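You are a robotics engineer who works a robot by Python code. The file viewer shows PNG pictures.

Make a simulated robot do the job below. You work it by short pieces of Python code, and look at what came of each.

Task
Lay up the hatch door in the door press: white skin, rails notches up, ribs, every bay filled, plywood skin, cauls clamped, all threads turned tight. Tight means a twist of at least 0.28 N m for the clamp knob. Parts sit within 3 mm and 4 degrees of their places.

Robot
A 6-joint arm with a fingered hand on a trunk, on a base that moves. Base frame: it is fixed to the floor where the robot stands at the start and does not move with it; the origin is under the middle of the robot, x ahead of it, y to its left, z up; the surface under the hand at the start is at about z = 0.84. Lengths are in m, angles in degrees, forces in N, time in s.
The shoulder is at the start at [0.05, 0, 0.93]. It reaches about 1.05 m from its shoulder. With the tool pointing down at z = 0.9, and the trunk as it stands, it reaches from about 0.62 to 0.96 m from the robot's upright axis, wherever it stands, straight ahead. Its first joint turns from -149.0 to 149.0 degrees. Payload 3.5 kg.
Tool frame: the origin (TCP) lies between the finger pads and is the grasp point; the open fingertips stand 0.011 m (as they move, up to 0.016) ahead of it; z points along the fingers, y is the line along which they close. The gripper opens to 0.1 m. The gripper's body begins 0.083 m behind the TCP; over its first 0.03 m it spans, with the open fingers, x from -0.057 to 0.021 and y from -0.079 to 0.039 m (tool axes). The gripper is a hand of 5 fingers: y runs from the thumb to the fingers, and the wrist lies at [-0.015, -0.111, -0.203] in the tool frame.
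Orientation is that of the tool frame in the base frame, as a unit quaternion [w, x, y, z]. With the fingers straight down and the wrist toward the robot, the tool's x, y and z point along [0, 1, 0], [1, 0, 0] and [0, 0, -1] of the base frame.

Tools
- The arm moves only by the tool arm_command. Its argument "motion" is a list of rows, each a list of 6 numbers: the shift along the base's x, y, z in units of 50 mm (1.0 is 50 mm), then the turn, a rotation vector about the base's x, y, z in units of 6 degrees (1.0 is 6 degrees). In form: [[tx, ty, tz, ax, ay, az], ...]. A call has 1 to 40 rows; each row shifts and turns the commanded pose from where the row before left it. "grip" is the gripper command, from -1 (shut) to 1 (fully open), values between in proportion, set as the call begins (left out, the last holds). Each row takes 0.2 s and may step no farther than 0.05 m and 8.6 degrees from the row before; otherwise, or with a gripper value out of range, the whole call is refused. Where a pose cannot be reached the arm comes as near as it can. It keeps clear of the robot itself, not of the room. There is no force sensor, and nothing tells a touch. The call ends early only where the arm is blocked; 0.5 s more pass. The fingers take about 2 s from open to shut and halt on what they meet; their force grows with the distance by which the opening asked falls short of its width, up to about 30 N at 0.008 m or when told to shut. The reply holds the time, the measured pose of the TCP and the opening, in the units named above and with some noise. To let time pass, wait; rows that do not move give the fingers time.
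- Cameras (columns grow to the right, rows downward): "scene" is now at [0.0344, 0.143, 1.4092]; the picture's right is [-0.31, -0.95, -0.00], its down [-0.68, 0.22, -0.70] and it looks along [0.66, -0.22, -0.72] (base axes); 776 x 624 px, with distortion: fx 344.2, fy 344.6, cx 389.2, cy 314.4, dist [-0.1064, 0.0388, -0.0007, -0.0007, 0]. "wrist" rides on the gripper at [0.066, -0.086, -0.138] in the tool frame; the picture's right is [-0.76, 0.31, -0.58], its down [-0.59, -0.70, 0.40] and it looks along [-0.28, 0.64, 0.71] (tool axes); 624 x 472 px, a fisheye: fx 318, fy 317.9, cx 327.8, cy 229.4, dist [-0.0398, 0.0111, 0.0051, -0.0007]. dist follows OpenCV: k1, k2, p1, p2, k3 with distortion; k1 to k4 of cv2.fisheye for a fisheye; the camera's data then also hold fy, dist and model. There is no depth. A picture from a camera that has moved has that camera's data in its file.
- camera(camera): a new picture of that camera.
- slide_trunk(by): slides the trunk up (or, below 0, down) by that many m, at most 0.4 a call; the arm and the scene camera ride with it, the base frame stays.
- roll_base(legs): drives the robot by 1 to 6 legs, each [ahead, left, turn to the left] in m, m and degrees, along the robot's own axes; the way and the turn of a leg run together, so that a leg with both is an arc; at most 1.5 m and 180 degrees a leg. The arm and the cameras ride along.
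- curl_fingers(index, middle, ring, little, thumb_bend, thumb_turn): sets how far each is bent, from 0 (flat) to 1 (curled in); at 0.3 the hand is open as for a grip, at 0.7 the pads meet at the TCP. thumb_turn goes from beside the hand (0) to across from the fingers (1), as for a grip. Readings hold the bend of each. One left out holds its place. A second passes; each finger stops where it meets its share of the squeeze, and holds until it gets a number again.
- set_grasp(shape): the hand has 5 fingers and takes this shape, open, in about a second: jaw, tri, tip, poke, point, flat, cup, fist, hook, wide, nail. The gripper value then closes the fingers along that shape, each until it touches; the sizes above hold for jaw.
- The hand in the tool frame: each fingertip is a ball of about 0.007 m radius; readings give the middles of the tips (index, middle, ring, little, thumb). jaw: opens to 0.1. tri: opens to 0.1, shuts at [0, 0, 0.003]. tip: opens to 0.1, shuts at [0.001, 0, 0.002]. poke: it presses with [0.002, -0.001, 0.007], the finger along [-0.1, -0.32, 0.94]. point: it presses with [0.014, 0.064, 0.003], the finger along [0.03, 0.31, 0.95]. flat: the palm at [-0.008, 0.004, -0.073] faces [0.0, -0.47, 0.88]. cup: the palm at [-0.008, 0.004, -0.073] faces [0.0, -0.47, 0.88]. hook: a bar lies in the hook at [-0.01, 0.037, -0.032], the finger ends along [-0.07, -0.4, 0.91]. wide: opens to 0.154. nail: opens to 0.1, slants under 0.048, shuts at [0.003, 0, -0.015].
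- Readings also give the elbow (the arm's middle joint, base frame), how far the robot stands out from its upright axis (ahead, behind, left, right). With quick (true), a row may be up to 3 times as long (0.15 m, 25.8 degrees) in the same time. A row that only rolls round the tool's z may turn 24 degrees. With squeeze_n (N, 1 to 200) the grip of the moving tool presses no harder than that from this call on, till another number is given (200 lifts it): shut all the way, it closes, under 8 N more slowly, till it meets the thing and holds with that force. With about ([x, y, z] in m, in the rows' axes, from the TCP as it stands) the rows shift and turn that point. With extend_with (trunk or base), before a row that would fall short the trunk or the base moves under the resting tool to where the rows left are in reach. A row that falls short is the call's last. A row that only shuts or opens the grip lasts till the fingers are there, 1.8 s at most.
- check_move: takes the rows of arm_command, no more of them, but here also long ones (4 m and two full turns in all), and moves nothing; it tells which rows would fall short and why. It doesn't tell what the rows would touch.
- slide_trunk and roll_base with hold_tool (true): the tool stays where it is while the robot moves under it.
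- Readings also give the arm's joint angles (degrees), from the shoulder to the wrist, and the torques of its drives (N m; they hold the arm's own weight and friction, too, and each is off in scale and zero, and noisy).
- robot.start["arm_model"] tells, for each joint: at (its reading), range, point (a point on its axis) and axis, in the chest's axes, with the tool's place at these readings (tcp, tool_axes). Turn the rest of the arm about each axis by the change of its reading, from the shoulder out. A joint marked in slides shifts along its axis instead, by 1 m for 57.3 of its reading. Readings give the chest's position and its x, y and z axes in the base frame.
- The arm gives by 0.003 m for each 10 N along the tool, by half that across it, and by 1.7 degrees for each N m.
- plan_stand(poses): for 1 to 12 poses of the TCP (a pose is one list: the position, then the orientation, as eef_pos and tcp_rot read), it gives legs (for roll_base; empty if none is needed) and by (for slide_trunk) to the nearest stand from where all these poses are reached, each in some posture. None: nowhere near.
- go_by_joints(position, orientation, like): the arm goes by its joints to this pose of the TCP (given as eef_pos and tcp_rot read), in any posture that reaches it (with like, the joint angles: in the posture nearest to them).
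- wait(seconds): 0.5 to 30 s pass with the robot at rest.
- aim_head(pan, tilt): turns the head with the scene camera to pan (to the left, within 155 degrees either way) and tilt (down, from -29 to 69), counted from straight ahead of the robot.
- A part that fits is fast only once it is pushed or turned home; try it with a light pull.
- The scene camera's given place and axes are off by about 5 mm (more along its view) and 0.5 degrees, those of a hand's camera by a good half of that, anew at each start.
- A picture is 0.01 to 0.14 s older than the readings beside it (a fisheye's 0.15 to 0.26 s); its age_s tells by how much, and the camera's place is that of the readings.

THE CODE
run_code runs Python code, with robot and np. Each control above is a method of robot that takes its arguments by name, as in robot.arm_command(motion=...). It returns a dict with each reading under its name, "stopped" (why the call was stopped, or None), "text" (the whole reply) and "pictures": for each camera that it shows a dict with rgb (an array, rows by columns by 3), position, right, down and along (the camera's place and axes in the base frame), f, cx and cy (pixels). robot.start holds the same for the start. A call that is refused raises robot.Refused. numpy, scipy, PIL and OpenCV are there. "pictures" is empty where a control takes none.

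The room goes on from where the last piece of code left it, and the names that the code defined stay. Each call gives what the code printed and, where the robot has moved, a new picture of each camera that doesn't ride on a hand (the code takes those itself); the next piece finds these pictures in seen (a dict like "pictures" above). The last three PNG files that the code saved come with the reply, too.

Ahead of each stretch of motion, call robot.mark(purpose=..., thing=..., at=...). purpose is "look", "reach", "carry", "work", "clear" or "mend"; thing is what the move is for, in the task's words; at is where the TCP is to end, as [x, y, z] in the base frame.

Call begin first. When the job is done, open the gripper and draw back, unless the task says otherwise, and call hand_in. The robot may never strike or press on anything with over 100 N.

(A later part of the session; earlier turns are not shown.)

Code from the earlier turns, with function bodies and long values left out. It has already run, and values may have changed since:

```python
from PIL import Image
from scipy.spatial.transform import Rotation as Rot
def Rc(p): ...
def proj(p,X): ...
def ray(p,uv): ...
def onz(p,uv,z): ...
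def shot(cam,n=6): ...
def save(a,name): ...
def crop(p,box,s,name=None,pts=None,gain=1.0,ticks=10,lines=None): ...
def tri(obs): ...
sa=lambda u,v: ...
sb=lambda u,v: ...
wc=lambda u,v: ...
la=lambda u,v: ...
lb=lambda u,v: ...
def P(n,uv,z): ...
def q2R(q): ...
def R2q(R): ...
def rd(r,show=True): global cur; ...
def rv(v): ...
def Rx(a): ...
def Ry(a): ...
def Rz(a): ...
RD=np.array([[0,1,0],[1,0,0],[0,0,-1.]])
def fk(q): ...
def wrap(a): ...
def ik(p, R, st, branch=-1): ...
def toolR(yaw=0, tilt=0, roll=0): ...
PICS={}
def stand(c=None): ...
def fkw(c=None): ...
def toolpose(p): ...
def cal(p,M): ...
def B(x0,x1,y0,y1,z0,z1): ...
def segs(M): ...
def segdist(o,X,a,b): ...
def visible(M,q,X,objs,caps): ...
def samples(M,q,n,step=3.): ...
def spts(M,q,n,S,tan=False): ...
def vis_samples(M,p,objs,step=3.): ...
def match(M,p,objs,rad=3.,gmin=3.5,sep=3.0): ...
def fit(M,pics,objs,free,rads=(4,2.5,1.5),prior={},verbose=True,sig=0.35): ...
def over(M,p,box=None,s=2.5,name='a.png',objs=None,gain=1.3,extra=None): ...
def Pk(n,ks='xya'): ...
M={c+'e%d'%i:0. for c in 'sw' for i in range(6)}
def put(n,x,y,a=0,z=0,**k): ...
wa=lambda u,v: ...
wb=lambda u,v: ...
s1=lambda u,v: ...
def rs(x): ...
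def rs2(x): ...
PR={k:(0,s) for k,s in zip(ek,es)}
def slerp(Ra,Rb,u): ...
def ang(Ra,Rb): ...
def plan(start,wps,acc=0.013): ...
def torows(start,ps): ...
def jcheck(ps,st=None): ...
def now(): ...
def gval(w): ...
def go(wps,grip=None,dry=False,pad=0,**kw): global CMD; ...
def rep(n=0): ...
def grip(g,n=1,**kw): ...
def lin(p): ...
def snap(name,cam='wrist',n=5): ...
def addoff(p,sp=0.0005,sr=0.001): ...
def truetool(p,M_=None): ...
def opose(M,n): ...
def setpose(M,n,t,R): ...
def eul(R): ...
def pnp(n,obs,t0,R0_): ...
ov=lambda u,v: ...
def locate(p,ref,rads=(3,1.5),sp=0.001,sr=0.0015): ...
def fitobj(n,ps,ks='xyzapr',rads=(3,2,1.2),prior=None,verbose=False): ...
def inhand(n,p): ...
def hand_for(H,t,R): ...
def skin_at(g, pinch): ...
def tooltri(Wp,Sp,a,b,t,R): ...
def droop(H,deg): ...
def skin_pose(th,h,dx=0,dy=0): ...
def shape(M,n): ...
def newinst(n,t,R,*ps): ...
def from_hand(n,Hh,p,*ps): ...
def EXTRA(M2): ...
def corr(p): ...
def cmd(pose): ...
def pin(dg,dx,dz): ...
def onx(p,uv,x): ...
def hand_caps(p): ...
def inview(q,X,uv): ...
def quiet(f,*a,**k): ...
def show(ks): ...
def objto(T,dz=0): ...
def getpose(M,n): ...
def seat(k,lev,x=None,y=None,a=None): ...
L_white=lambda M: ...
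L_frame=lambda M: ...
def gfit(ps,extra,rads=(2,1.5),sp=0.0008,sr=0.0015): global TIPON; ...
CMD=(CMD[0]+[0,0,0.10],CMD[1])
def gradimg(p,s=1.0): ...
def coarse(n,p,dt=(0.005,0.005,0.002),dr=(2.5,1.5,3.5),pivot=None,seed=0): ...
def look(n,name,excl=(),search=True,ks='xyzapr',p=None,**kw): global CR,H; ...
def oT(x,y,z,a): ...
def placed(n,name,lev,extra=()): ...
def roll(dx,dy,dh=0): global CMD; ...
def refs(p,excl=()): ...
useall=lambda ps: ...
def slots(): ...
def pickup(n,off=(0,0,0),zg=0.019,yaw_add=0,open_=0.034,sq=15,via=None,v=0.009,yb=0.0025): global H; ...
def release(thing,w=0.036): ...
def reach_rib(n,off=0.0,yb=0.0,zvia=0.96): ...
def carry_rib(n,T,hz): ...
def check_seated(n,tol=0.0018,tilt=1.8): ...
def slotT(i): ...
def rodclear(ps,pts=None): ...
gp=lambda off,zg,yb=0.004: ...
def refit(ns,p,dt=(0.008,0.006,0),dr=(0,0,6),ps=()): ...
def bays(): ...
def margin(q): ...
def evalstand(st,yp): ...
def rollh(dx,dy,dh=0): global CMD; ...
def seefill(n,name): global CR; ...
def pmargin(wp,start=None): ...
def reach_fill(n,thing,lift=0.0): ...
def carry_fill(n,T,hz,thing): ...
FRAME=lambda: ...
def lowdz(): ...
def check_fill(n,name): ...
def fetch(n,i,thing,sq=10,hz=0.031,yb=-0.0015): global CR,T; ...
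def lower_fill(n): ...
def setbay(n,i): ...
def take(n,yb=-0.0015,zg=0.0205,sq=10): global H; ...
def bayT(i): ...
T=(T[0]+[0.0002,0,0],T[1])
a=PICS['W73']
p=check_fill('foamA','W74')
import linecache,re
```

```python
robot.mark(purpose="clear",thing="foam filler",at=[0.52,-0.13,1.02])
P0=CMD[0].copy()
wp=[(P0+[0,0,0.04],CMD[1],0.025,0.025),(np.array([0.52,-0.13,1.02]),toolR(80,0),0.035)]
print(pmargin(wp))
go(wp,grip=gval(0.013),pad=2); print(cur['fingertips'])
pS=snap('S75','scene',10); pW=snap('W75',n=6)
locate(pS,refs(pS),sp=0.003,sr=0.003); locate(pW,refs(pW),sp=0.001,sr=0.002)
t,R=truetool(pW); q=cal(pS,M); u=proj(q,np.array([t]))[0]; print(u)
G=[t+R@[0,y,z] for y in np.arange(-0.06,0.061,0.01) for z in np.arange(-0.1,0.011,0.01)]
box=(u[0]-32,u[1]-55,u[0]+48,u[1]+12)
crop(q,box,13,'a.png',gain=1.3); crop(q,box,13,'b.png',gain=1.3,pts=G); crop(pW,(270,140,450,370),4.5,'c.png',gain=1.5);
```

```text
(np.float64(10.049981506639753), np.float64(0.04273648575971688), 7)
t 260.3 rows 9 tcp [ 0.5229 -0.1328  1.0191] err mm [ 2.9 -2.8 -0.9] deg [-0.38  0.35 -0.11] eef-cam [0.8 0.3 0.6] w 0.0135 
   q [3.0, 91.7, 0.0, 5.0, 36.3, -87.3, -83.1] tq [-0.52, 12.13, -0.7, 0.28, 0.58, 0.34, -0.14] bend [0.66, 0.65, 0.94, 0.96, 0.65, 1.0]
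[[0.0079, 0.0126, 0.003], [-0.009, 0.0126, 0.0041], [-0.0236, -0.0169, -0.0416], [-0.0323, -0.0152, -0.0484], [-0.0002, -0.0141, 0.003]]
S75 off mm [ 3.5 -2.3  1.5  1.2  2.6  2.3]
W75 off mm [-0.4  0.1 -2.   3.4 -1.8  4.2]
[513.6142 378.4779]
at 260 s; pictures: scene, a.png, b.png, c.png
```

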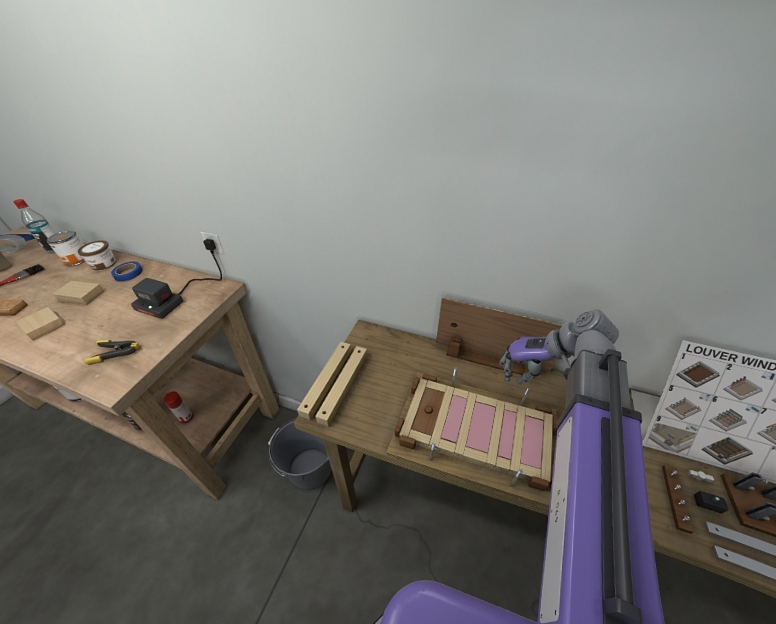

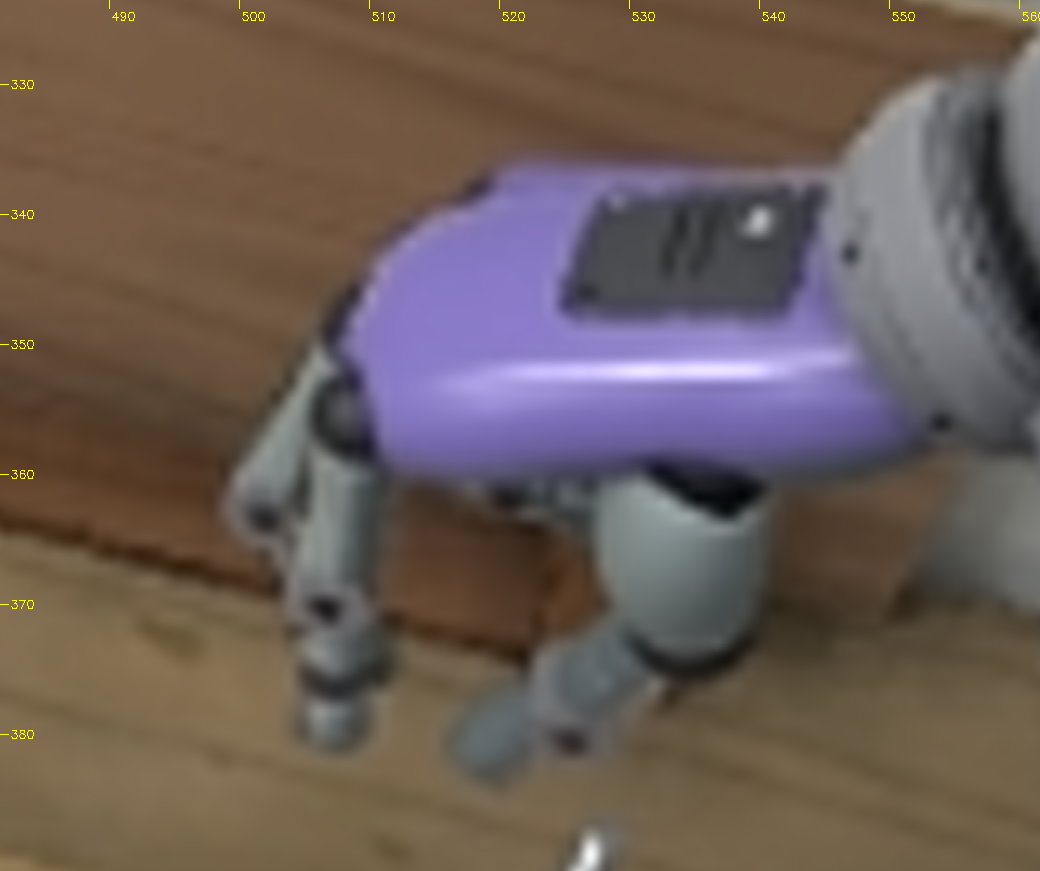

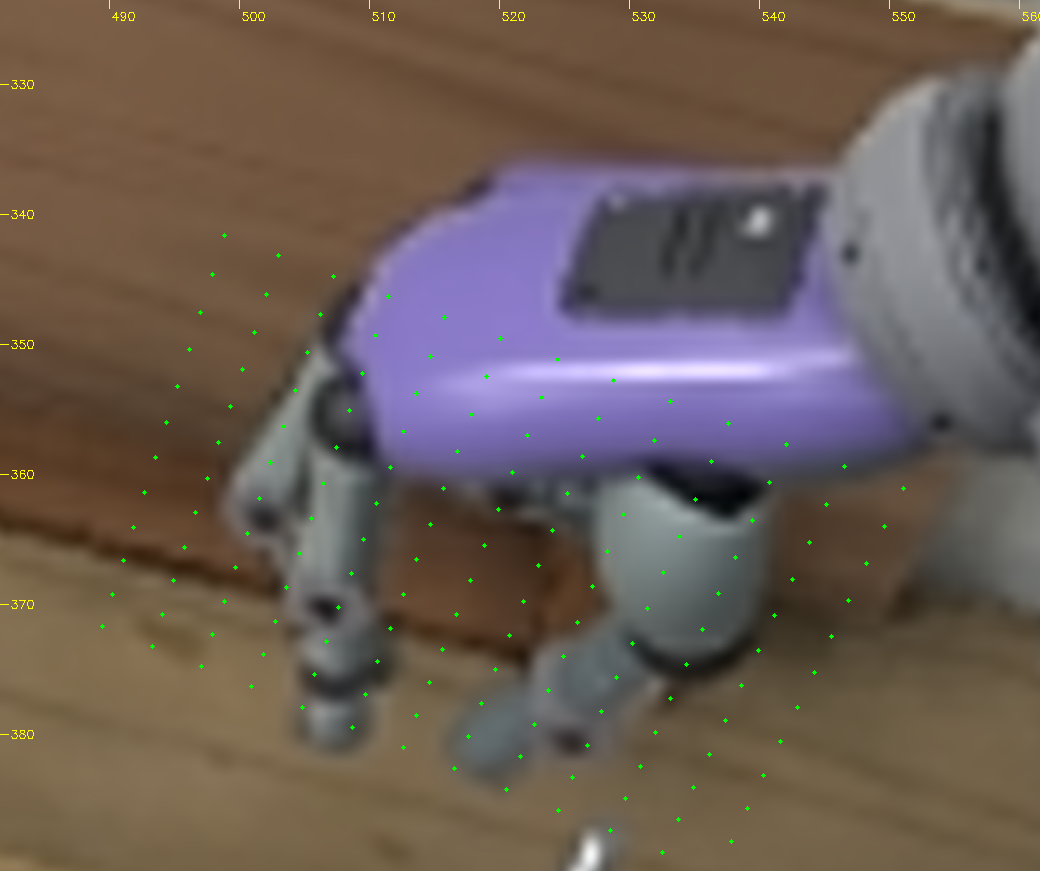

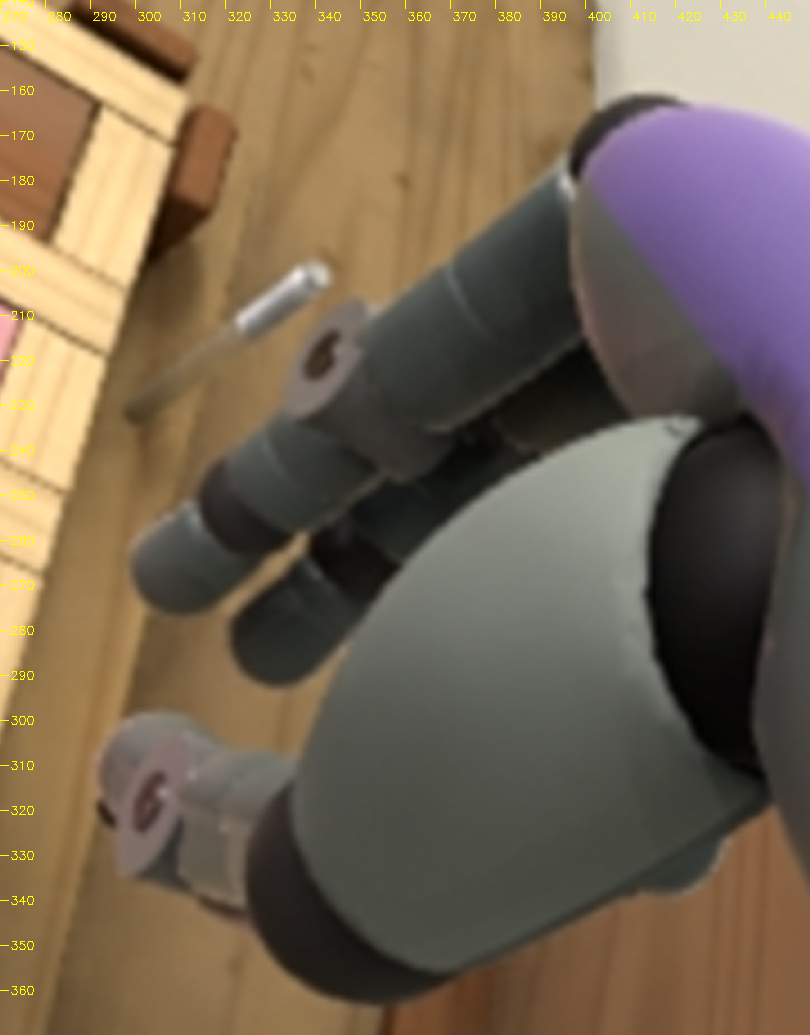

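```python
def ontool(q,uv,t,R,x):
    o=R.T@(q['position']-t); d=R.T@ray(q,np.array(uv,float)); return o+d*(x-o[0])/d[0]
for nm,uv,x in [('i tip',(507,378.7),0.008),('i DIP',(507,375),0.009),('i PIP cap',(506.7,370.3),0.019),('i MCP',(507.8,355.3),0.014),('m PIP cap',(502,363.4),-0.001),('m PIP outer',(498.7,362.3),-0.009),('m MCP outer',(506.3,348.5),-0.009),('t tip',(519.2,380.6),0),('t IP cap',(525.5,380.5),0.009),('t IP outer',(527.5,380.5),0.0),('t MCP',(534.5,370),0.0),('t MCP outer',(538.5,373.5),0.0),('t meta outer',(540.5,364),0.0)]:
    print(nm,ontool(q,uv,t,R,x).round(4))
print({k:round(v,4) for k,v in M.items() if k.startswith('bench') and np.size(v)==1})
# wall: the socket, seen from several stands
ims=[]
for n in ['S0','S1','S2','S3','S8','S22','S27','S60','S75']:
    qq=cal(PICS[n],M); d=ray(cal(pS,M),np.array([211.,244])); X=q['position']+d*(0.765-q['position'][0])/d[0]
    u=proj(qq,np.array([X]))[0]; print(n,qq['position'].round(3),u.round(1))
print(X)
```

```text
i tip [0.008  0.0143 0.0008]
i DIP [ 0.009   0.0173 -0.013 ]
i PIP cap [ 0.019   0.0215 -0.0394]
i MCP [ 0.014   0.0306 -0.0826]
m PIP cap [-0.001   0.0377 -0.0342]
m PIP outer [-0.009   0.0464 -0.025 ]
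m MCP outer [-0.009   0.0398 -0.0787]
t tip [ 0.     -0.0139 -0.0004]
t IP cap [ 0.009  -0.0267 -0.0192]
t IP outer [ 0.     -0.0314 -0.0118]
t MCP [ 0.     -0.0361 -0.0544]
t MCP outer [ 0.     -0.0472 -0.0483]
t meta outer [ 0.     -0.0425 -0.0797]
{'bench.z': 0.84, 'bench.x0': 0.315, 'bench.x1': 0.759, 'bench.y1': 0.4, 'bench.a': 0}
S0 [0.03  0.138 1.406] [-312.2  284.4]
S1 [-0.061  0.485  1.418] [-1598.7   733.6]
S2 [-0.061  0.485  1.596] [-530.8  641.6]
S3 [-0.061  0.485  1.596] [-532.1  641.6]
S8 [-0.061  0.485  1.595] [-531.7  641.5]
S22 [-0.061  0.485  1.696] [-321.1  624.8]
S27 [-0.086  0.271  1.697] [-2087.   1437.4]
S60 [-0.058 -0.022  1.691] [211.  244.2]
S75 [-0.057 -0.022  1.691] [211. 244.]
[0.765  1.0096 1.0294]
at 260 s; pictures: none, as the robot has not moved
```

```python
ims=[]; SB={}
for n in ['S75','W44','W68','W60','W57','W74']:
    qq=cal(PICS[n],M); u=proj(qq,np.array([X]))[0].round(); SB[n]=(u[0]-16,u[1]-16,u[0]+16,u[1]+16)
    ims.append(crop(qq,SB[n],12,gain=1.1,ticks=5))
save(np.vstack([np.hstack(ims[:3]),np.hstack(ims[3:])]),'a.png'); print(SB)
ims=[]
for n in ['W75','W60','W74','WfoamC_a','W61','Wlock_a']:
    qq=cal(PICS[n],M); Y=np.array([0.725,-0.2 if n in('W75','W60','W74') else 0.04,0.88]); u=proj(qq,np.array([Y]))[0].round()
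    ims.append(crop(qq,(u[0]-45,u[1]-45,u[0]+45,u[1]+45),4.4,gain=2.0))
save(np.vstack([np.hstack(ims[:3]),np.hstack(ims[3:])]),'b.png')
```

```text
{'S75': (np.float64(195.0), np.float64(228.0), np.float64(227.0), np.float64(260.0)), 'W44': (np.float64(495.0), np.float64(50.0), np.float64(527.0), np.float64(82.0)), 'W68': (np.float64(509.0), np.float64(57.0), np.float64(541.0), np.float64(89.0)), 'W60': (np.float64(438.0), np.float64(7.0), np.float64(470.0), np.float64(39.0)), 'W57': (np.float64(486.0), np.float64(34.0), np.float64(518.0), np.float64(66.0)), 'W74': (np.float64(481.0), np.float64(46.0), np.float64(513.0), np.float64(78.0))}
at 260 s; pictures: a.png, b.png
```

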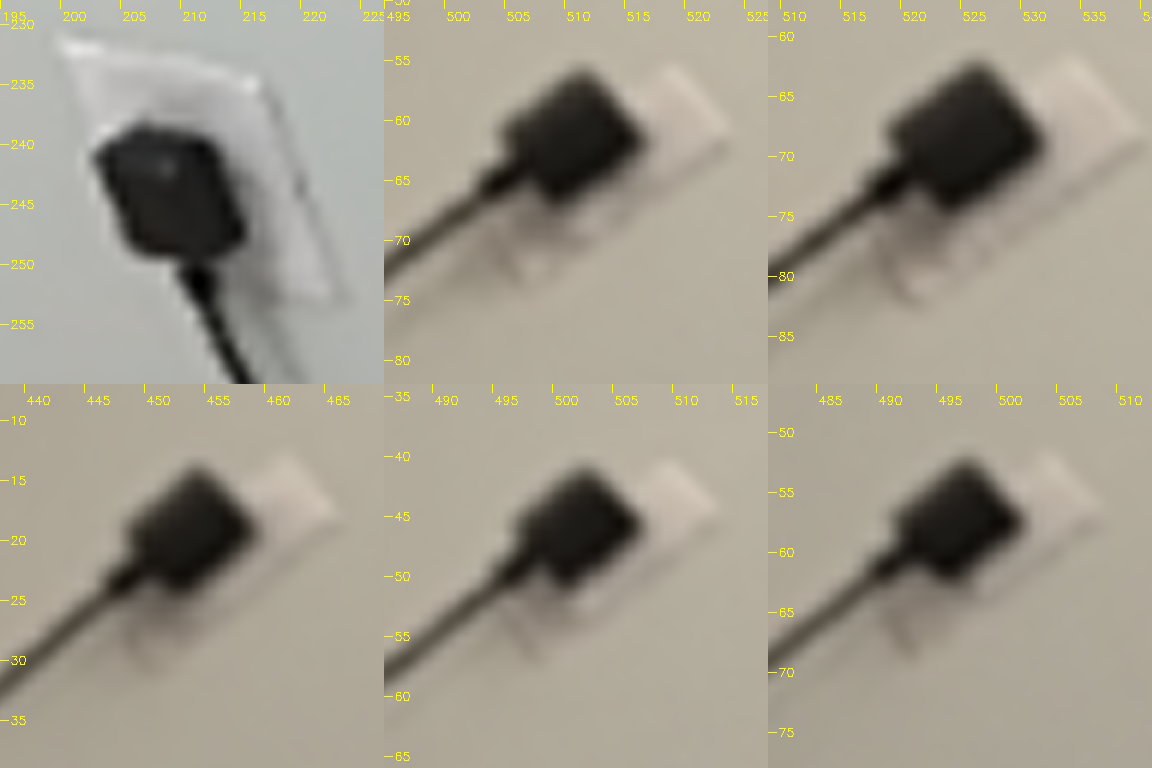

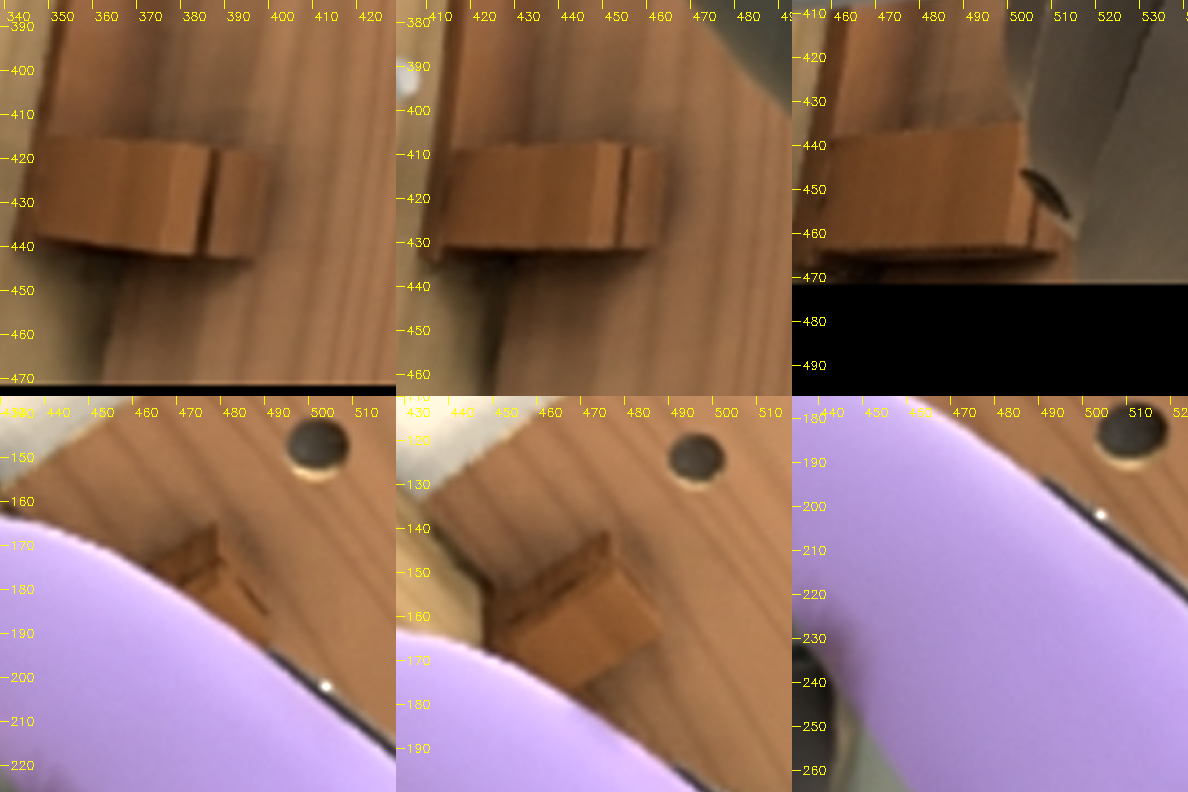

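```python
TR={'S75':(216.8,234.6),'W44':(523.7,61.5),'W68':(540.2,69),'W60':(466.3,18.2),'W57':(513.6,45),'W74':(508.6,57)}
TL={'S75':(199.8,231.5),'W44':(519,55.3),'W68':(534.5,61.7),'W60':(462,13),'W57':(509.6,40.3),'W74':(504.5,52)}
for D in (TR,TL): print(tri([(cal(PICS[n],M),uv) for n,uv in D.items()]))
q=cal(PICS['W75'],M)
for z in (0.90,):
    print(onz(q,[(379,416.5),(386.5,418),(389,418),(399,419)],z))
print(tri([(cal(PICS['W75'],M),(379,416.5)),(cal(PICS['W60'],M),(447.5,407.5)),(cal(PICS['W74'],M),(502.5,435))]))
save(np.hstack([crop(cal(PICS[n],M),b,9,gain=1.8) for n,b in (('S8',(340,275,380,315)),('S22',(330,300,370,340)),('S75',(440,325,480,365)))]),'a.png')
```

```text
(array([0.7625, 0.9576, 1.0804]), [array([-0.1,  0. ]), array([ 0.5, -0.3]), array([-0.3, -0.3]), array([-0.7,  0.3]), array([0.4, 0.2]), array([0.1, 0.1])])
(array([0.7609, 1.0373, 1.0822]), [array([ 0.2, -0.4]), array([ 0.3, -0.3]), array([-0.2, -0.2]), array([-0.5, -0.1]), array([-0. ,  0.3]), array([-0. ,  0.1])])
[[ 0.6944 -0.1862  0.9   ]
 [ 0.7062 -0.1868  0.9   ]
 [ 0.7102 -0.1864  0.9   ]
 [ 0.7269 -0.1862  0.9   ]]
(array([ 0.6951, -0.1862,  0.8987]), [array([-0.3,  0. ]), array([0.8, 0.1]), array([-0.5, -0.2])])
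at 260 s; pictures: a.png
```

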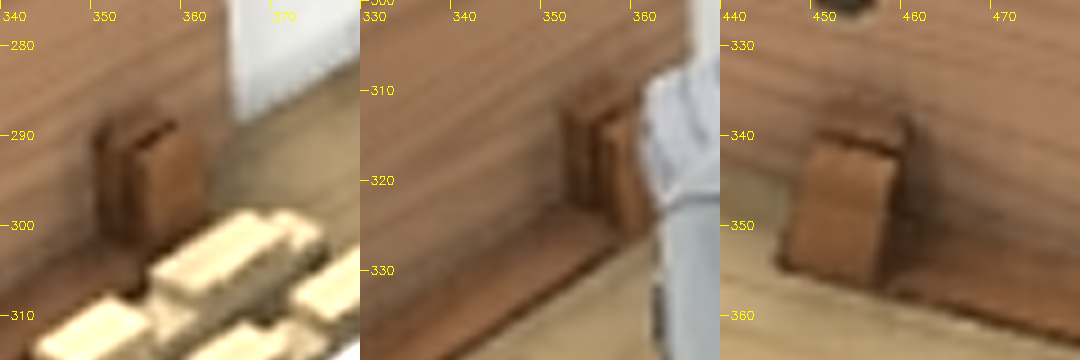

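```python
yc=-0.0800; z0=1.0376-0.014+0.0035
def TP(x,z,g,y=yc): return (np.array([x,y,z]),toolR(0,g))
nom=[TP(0.7358,z0+0.035,32)+(0.02,),TP(0.7358,z0,32)+(0.01,),TP(0.7305,z0,22)+(0.01,),TP(0.724,z0+0.018,19)+(0.01,),TP(0.708,z0+0.042,15)+(0.015,),TP(0.695,z0+0.066,15)+(0.02,),
     TP(0.63,1.125,35)+(0.03,0.03),TP(0.52,1.11,64)+(0.03,0.04),TP(0.41,1.05,84)+(0.03,0.04),TP(0.365,0.95,92)+(0.02,),TP(0.356,0.91,92)+(0.01,),TP(0.355,0.898,70)+(0.01,),TP(0.325,0.898,68)+(0.01,),TP(0.345,0.905,65)+(0.01,)]
ps=plan(nom[0][:2],nom[1:])
for y in (-0.40,-0.44,-0.48,-0.52,-0.56):
    for cz in (1.208,1.11):
        Q,bad,jump=jcheck(ps,(-0.097,y,0,cz)); m=[margin(q) for q in Q]; i=int(np.argmin(m)); print(y,cz,round(min(m),1),ps[i][0].round(3),Q[i].round(0),'slide',Q[:,3].min().round(1),Q[:,3].max().round(1),'q6',Q[:,5].min().round(0),Q[:,5].max().round(0),'q5',Q[:,4].min().round(0),Q[:,4].max().round(0),'jump',jump.round(0))
CAMPTS=np.array([[0.066+a,-0.086+b,-0.138+c] for a in(-0.022,0,0.022) for b in(-0.022,0,0.022) for c in(-0.022,0,0.022)])
print(rodclear(ps),rodclear(ps,CAMPTS))
```

```text
-0.4 1.208 -5.8 [ 0.458 -0.08   1.076] [ -47.   66.    0.   -1. -132.  -65.  133.] slide -1.4 11.0 q6 -100.0 -31.0 q5 -140.0 -29.0 jump [ 2.  5.  0.  2. 13.  8. 13.]
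-0.4 1.11 -16.3 [ 0.345 -0.08   0.905] [ -62.   57.    0.   -4. -116.  -74.  129.] slide -4.1 11.4 q6 -94.0 -37.0 q5 -140.0 -26.0 jump [ 2.  5.  0.  2. 13.  7. 11.]
-0.44 1.208 0.6 [ 0.458 -0.08   1.076] [ -51.   67.    0.    0. -129.  -67.  129.] slide 0.1 12.1 q6 -99.0 -34.0 q5 -138.0 -32.0 jump [ 2.  4.  0.  2. 12.  7. 11.]
-0.44 1.11 -9.3 [ 0.345 -0.08   0.905] [ -65.   60.    0.   -2. -114.  -75.  126.] slide -2.3 12.5 q6 -94.0 -39.0 q5 -138.0 -29.0 jump [ 2.  4.  0.  2. 11.  7. 10.]
-0.48 1.208 7.3 [ 0.458 -0.08   1.076] [ -54.   68.    0.    2. -126.  -68.  126.] slide 1.8 13.3 q6 -99.0 -36.0 q5 -137.0 -34.0 jump [ 2.  4.  0.  2. 11.  7. 10.]
-0.48 1.11 -2.0 [ 0.345 -0.08   0.905] [ -67.   62.    0.   -0. -112.  -76.  123.] slide -0.5 13.7 q6 -93.0 -41.0 q5 -137.0 -31.0 jump [ 2.  4.  0.  2. 11.  6.  9.]
-0.52 1.208 10.9 [ 0.356 -0.08   0.911] [ -65.   49.    0.    8. -134.  -98.  137.] slide 3.6 14.6 q6 -99.0 -39.0 q5 -135.0 -36.0 jump [ 2.  4.  0.  2. 10.  6.  9.]
-0.52 1.11 5.6 [ 0.345 -0.08   0.905] [ -69.   64.    0.    1. -110.  -77.  120.] slide 1.4 14.9 q6 -93.0 -43.0 q5 -136.0 -33.0 jump [ 2.  4.  0.  2. 10.  6.  8.]
-0.56 1.208 12.2 [ 0.727 -0.08   1.037] [-38.  88.   0.  16. -45. -47.  57.] slide 5.4 15.9 q6 -98.0 -41.0 q5 -134.0 -37.0 jump [ 2.  4.  0.  1. 10.  6.  8.]
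-0.56 1.11 10.8 [ 0.715 -0.08   1.059] [-38.  98.   0.  16. -36. -57.  46.] slide 3.4 16.3 q6 -93.0 -45.0 q5 -135.0 -34.0 jump [2. 4. 0. 1. 9. 5. 8.]
0.051000488919616435 0.045935653414906914
at 260 s; pictures: none, as the robot has not moved
```

```python
q=cal(PICS['S42'],M)
pts=[[-0.097+0.333*np.cos(a),y+0.333*np.sin(a),z] for y in (-0.48,-0.70) for a in np.linspace(0,6.28,50) for z in (0.0,)]
crop(q,(380,280,776,624),2.6,'a.png',gain=1.8,pts=pts,ticks=50)
print(onz(q,[(612,587),(662,622)],0.0),onz(q,[(612,587),(662,622)],0.2),onz(q,[(713,533)],0.84))
```

```text
[[-0.5416 -0.5944  0.    ]
 [-0.7108 -0.6081 -0.    ]] [[-0.4877 -0.4921  0.2   ]
 [-0.637  -0.5042  0.2   ]] [[-0.4646 -0.4297  0.84  ]]
at 260 s; pictures: a.png
```

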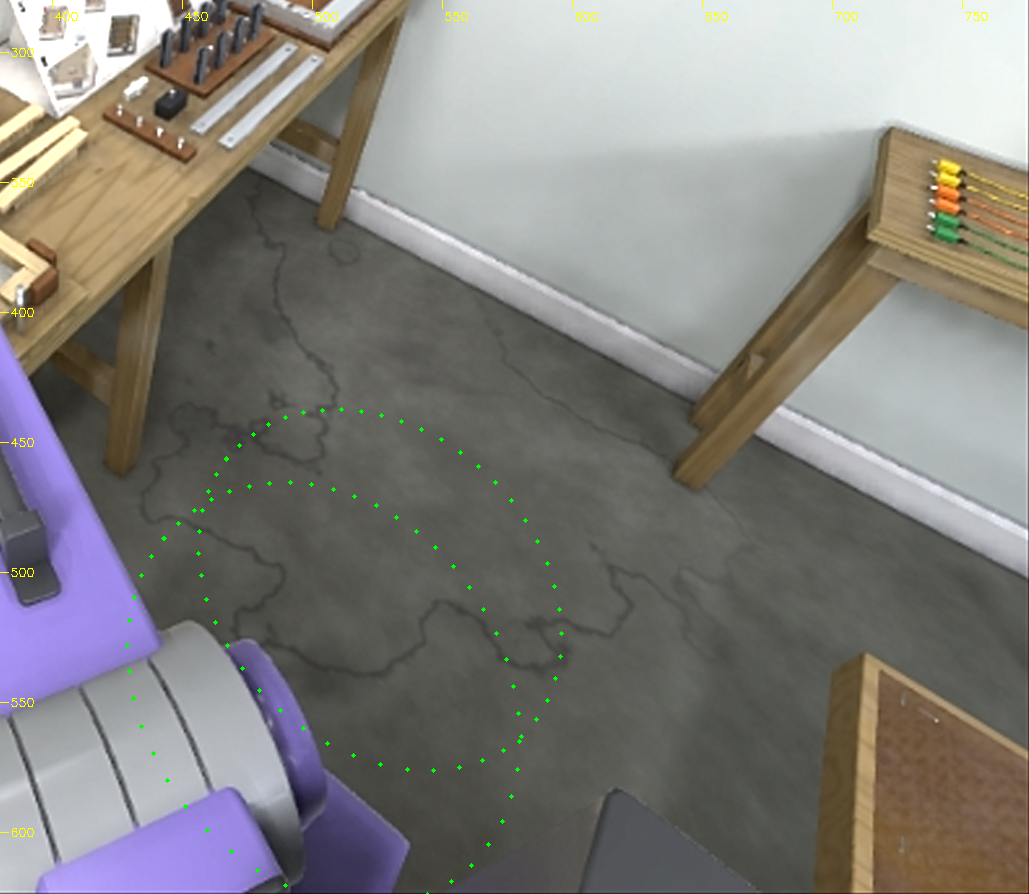

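```python
robot.mark(purpose="reach",thing="plywood skin",at=[0.735,yc,float(z0)])
rollh(0.0,-0.275)
CR=(np.array([-0.0025,0.0015,0.001]),np.eye(3))
wp=[(np.array([0.635,-0.095,1.085]),toolR(22,20),0.04,0.05),(np.array([0.715,yc,1.078]),toolR(0,31),0.025,0.012),cmd(TP(0.7335,z0+0.036,32))+(0.012,)]
print(pmargin(wp)); go(wp,pad=2)
pW=snap('W76',n=6); pS=snap('S76','scene',8)
locate(pS,refs(pS,('ply',)),sp=0.003,sr=0.003); locate(pW,refs(pW,('ply',)),sp=0.002,sr=0.003)
over(M,pW,None,1.6,'a.png'); t,R=truetool(pW); print(t,eul(R@RD.T))
u=proj(cal(pS,M),np.array([t]))[0]; crop(cal(pS,M),(u[0]-60,u[1]-50,u[0]+50,u[1]+50),9,'b.png',gain=1.2);
```

```text
{'stopped': None, 'time_s': 266.5, 'eef_pos': [0.5237, -0.1307, 1.0184], 'tcp_rot': [-0.003, 0.088, 0.996, -0.004], 'gripper_width': 0.0135, 'bend': [0.66, 0.65, 0.94, 0.96, 0.65, 1.0], 'joint angles': [-23.4, 91.5, 0.0, 7.9, 31.5, -72.2, -61.0], 'joint torques': [-1.11, 13.42, -0.7, -0.29, 0.6, 0.71, -0.08], 'robot x, y, heading': [-0.0979, -0.4907, -0.0], 'chest position': [-0.0959, -0.4858, 1.2078]}
[0.686, 0.333, 0.406, 0.31]
t 266.5 rows 0 tcp [ 0.5225 -0.1285  1.0187] err mm [ 1.4 -1.3 -1.5] deg [-0.42 -0.11 -0.39] eef-cam [ 1.2 -2.2 -0.3] w 0.0135 
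   q [-23.4, 91.5, 0.0, 7.9, 31.5, -72.2, -61.0] tq [-1.11, 13.42, -0.7, -0.29, 0.6, 0.71, -0.08] bend [0.66, 0.65, 0.94, 0.96, 0.65, 1.0]
(np.float64(26.380324558477966), np.float64(0.06941671922008519), 17)
t 271.0 rows 19 tcp [ 0.7324 -0.0811  1.0639] err mm [ 1.4 -2.6 -0.2] deg [ 0.    0.6  -0.33] eef-cam [ 0.7 -0.7 -0.3] w 0.0135 
   q [-33.9, 87.8, 0.0, 12.5, -57.1, -38.6, 64.7] tq [-0.45, 16.36, -0.7, -2.87, -0.74, 0.83, -0.1] bend [0.66, 0.65, 0.94, 0.96, 0.65, 1.0]
S76 off mm [ 3.7  0.9 -1.  -0.8  0.8  1.8]
W76 off mm [0. 0. 0. 0. 0. 0.]
[ 0.7324 -0.0811  1.0639] [ -0.33 -31.4    0.  ]
at 271 s; pictures: scene, a.png, b.png
```

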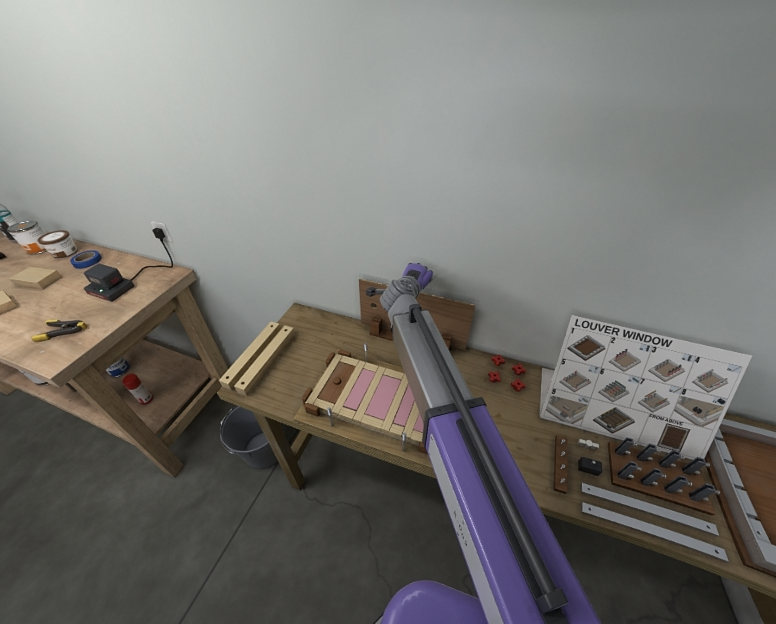

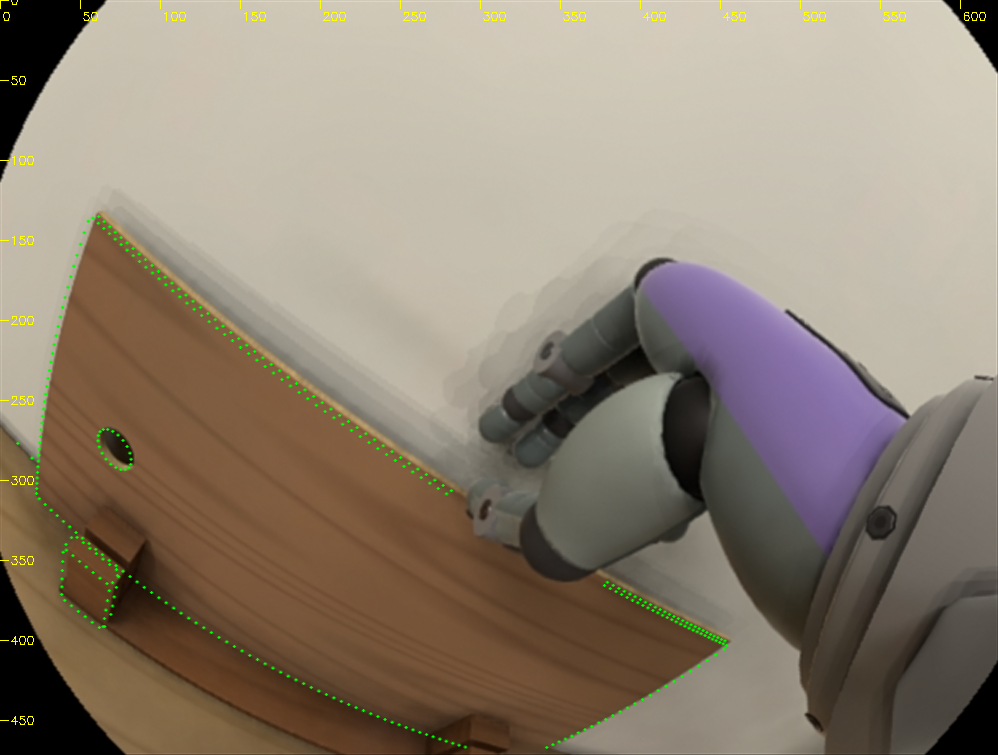

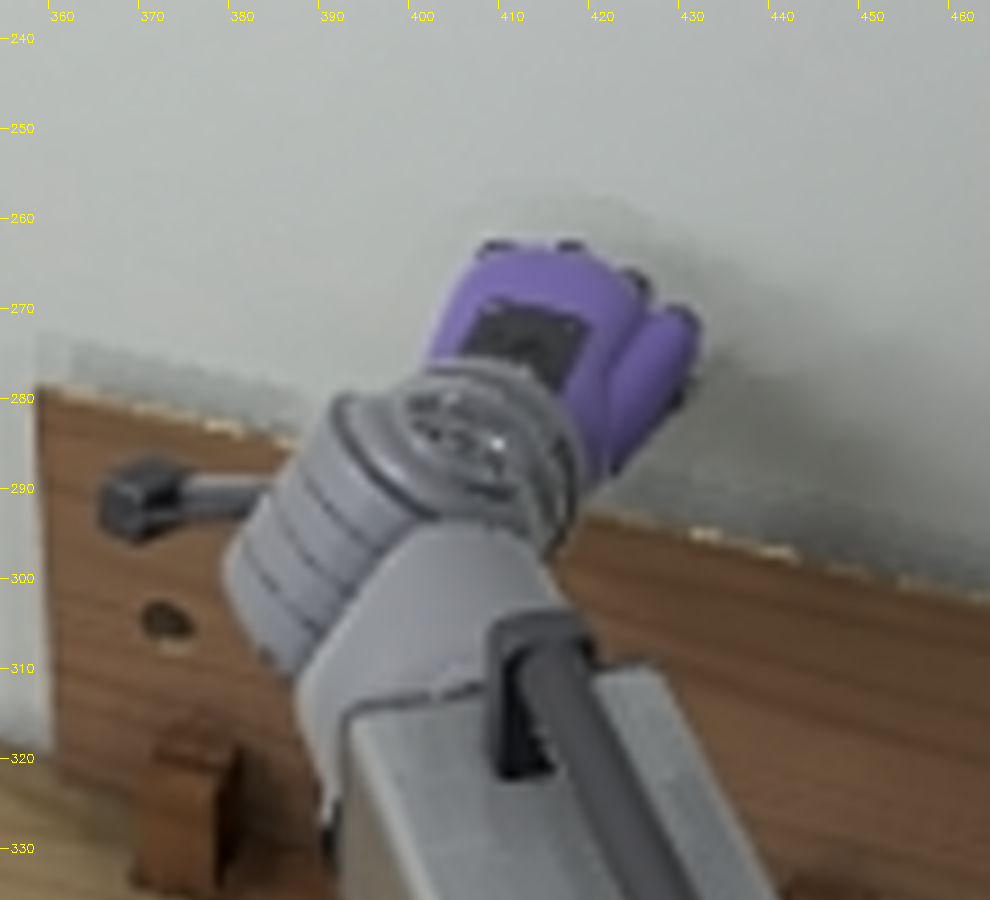

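```python
t,R=getpose(M,'ply'); old=[PICS[n] for n in ['W61','WfoamC_a','Wlock_a','WfoamB_a','W60','W75','S60','S75','S76']]
k=newinst('ply',t,R,*old); fitobj(k,old,'xyzapr',rads=(2.5,1.5,1.0))
t,R=getpose(M,k); top=t+R@[-M['skin.W']/2,0,0]; print('top edge',top,'bottom',t+R@[M['skin.W']/2,0,0], 'dir',R[:,1])
pW['objs']=[k if o.split('@')[0]=='ply' else o for o in pW['objs']]
ks=addoff(pW,0.002,0.003); fit(M,[pW],[k],ks,rads=(5,3,2,1.2),prior=PR,verbose=False); print(np.round([M[x]*1000 for x in ks],1))
tt,Rt=truetool(pW); CR=corr(pW); print(tt,eul(Rt@RD.T),(CR[0]*1000).round(1),eul(CR[1]))
tips=tt+np.array(cur['fingertips'])@Rt.T; print(tips-top)
over(M,pW,None,1.6,'a.png',[k],extra=tips)
```

```text
ply@0 [ 0.7378 -0.0787  0.9431] eul [-172.19   89.39 -171.79] sd [0.36 0.17 0.07 0.08 0.29 0.04]
top edge [ 0.7388 -0.0786  1.0376] bottom [ 0.7368 -0.0788  0.8487] dir [ 0.0071  1.     -0.0015]
[-1.   1.2 -0.4  1.8 -5.4 -3.4]
[ 0.7316 -0.0803  1.0642] [ -0.59 -31.71   0.12] [-0.6  1.8 -0.1] [ 0.53 -0.29 -0.11]
[[ 0.0052  0.006   0.0307]
 [ 0.0056 -0.0109  0.0297]
 [-0.0437 -0.0251  0.053 ]
 [-0.0459 -0.0338  0.0597]
 [-0.0176 -0.0019  0.0166]]
at 271 s; pictures: a.png
```

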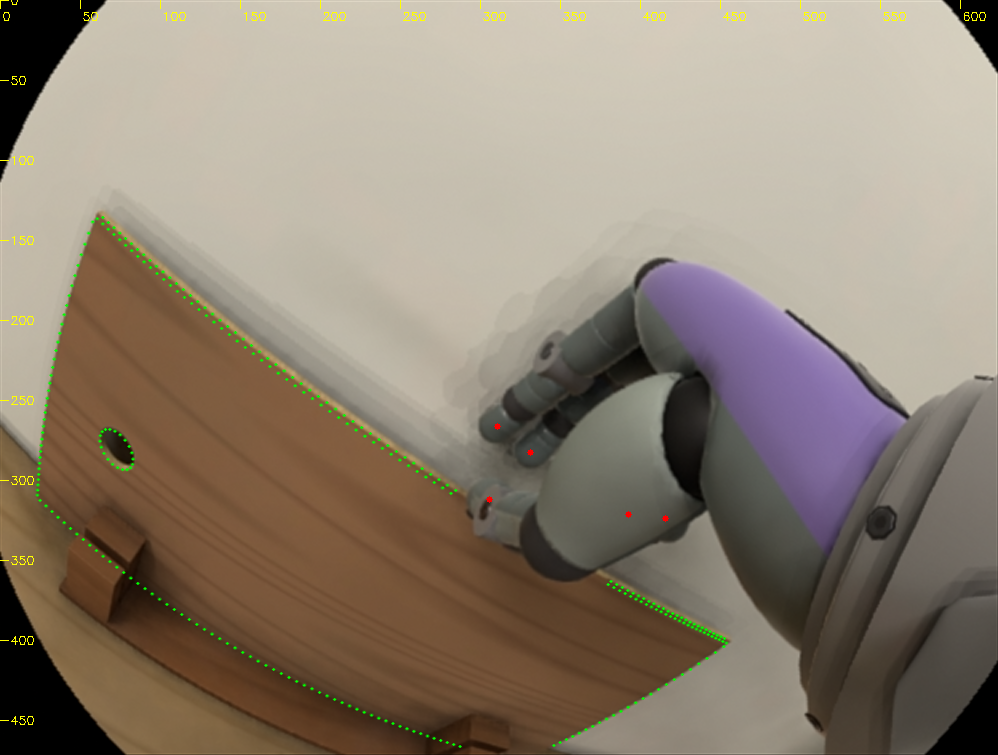

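```python
for x,v in zip(ks,[-0.003,0.0012,-0.0015,0.0018,-0.0054,-0.0034]): M[x]=v
fit(M,[pW],[k],ks,rads=(1.5,1.2,1.0),prior=PR,verbose=False); print(np.round([M[x]*1000 for x in ks],1))
tt,Rt=truetool(pW); print(tt,eul(Rt@RD.T)); tips=tt+np.array(cur['fingertips'])@Rt.T; print(tips-top)
ims=[]
for b in [(45,120,105,180),(230,260,290,320),(400,365,460,425),(10,255,100,345)]:
    over(M,pW,b,480/(b[2]-b[0]),'t.png',[k],gain=1.5); ims.append(np.array(Image.open('t.png'))[:479,:479,:3])
save(np.vstack([np.hstack(ims[:2]),np.hstack(ims[2:])]),'a.png')
```

```text
[-0.9  1.4 -2.8  1.6 -5.7 -4. ]
[ 0.7316 -0.0802  1.0619] [ -0.62 -31.72   0.11]
[[ 0.0052  0.0061  0.0283]
 [ 0.0056 -0.0108  0.0274]
 [-0.0437 -0.0249  0.0507]
 [-0.0459 -0.0336  0.0574]
 [-0.0176 -0.0017  0.0143]]
at 271 s; pictures: t.png, a.png
```

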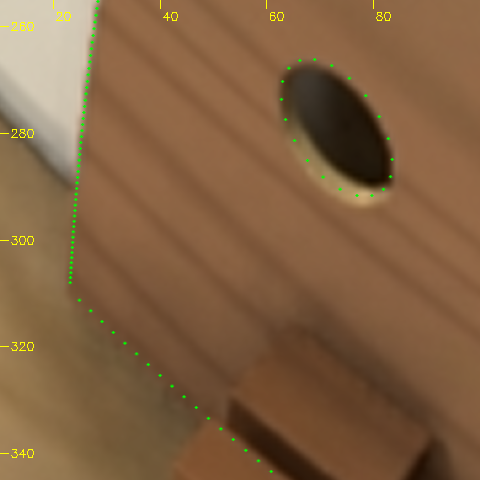

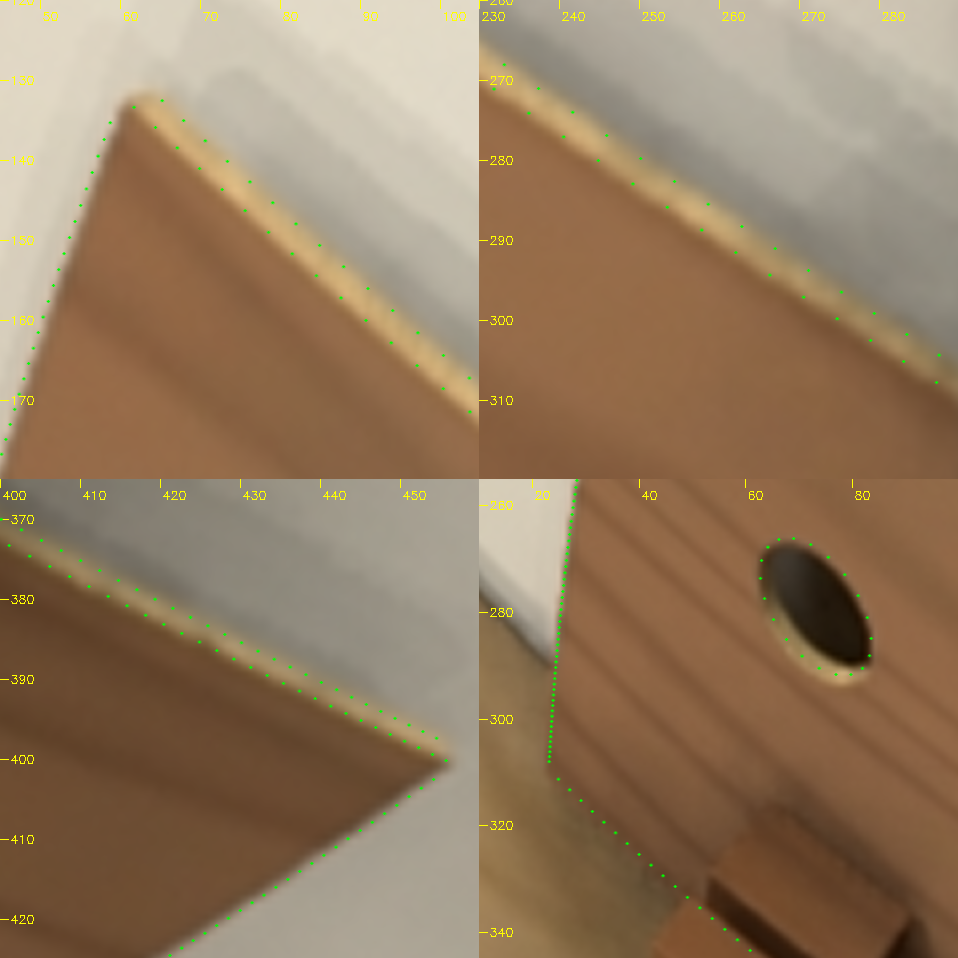

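```python
P0=CMD[0].copy()
go([(P0+[0.0053,0.002,-0.010],CMD[1],0.008,0.004),(P0+[0.0053,0.002,-0.0345],CMD[1],0.008)],pad=2)
pW=snap('W77',n=5); ks=addoff(pW,0.002,0.003)
for x,v in zip(ks,[-0.001,0.0012,-0.002,0.0018,-0.0054,-0.0034]): M[x]=v
fit(M,[pW],[k],ks,rads=(2,1.5,1.0),prior=PR,verbose=False); print(np.round([M[x]*1000 for x in ks],1))
tt,Rt=truetool(pW); tips=tt+np.array(cur['fingertips'])@Rt.T; print(tips-top)
over(M,pW,None,1.6,'a.png',[k],extra=tips); crop(pW,(260,200,400,340),6,'b.png',gain=1.4);
```

```text
t 272.4 rows 7 tcp [ 0.7364 -0.0782  1.0298] err mm [ 0.1 -1.7  0.2] deg [ 0.07  0.09 -0.39] eef-cam [ 1.8 -0.8 -1.5] w 0.0135 
   q [-33.9, 84.8, 0.0, 12.9, -61.1, -36.8, 69.4] tq [-0.27, 15.52, -0.91, -3.89, -0.78, 0.72, -0.12] bend [0.66, 0.65, 0.94, 0.96, 0.65, 1.0]
[-0.7  0.1 -1.9 -2.4 -6.  -0.5]
[[ 0.0096  0.008  -0.0045]
 [ 0.0101 -0.0089 -0.0054]
 [-0.0394 -0.0231  0.0175]
 [-0.0416 -0.0318  0.0242]
 [-0.013   0.0001 -0.0187]]
at 272 s; pictures: scene, a.png, b.png
```

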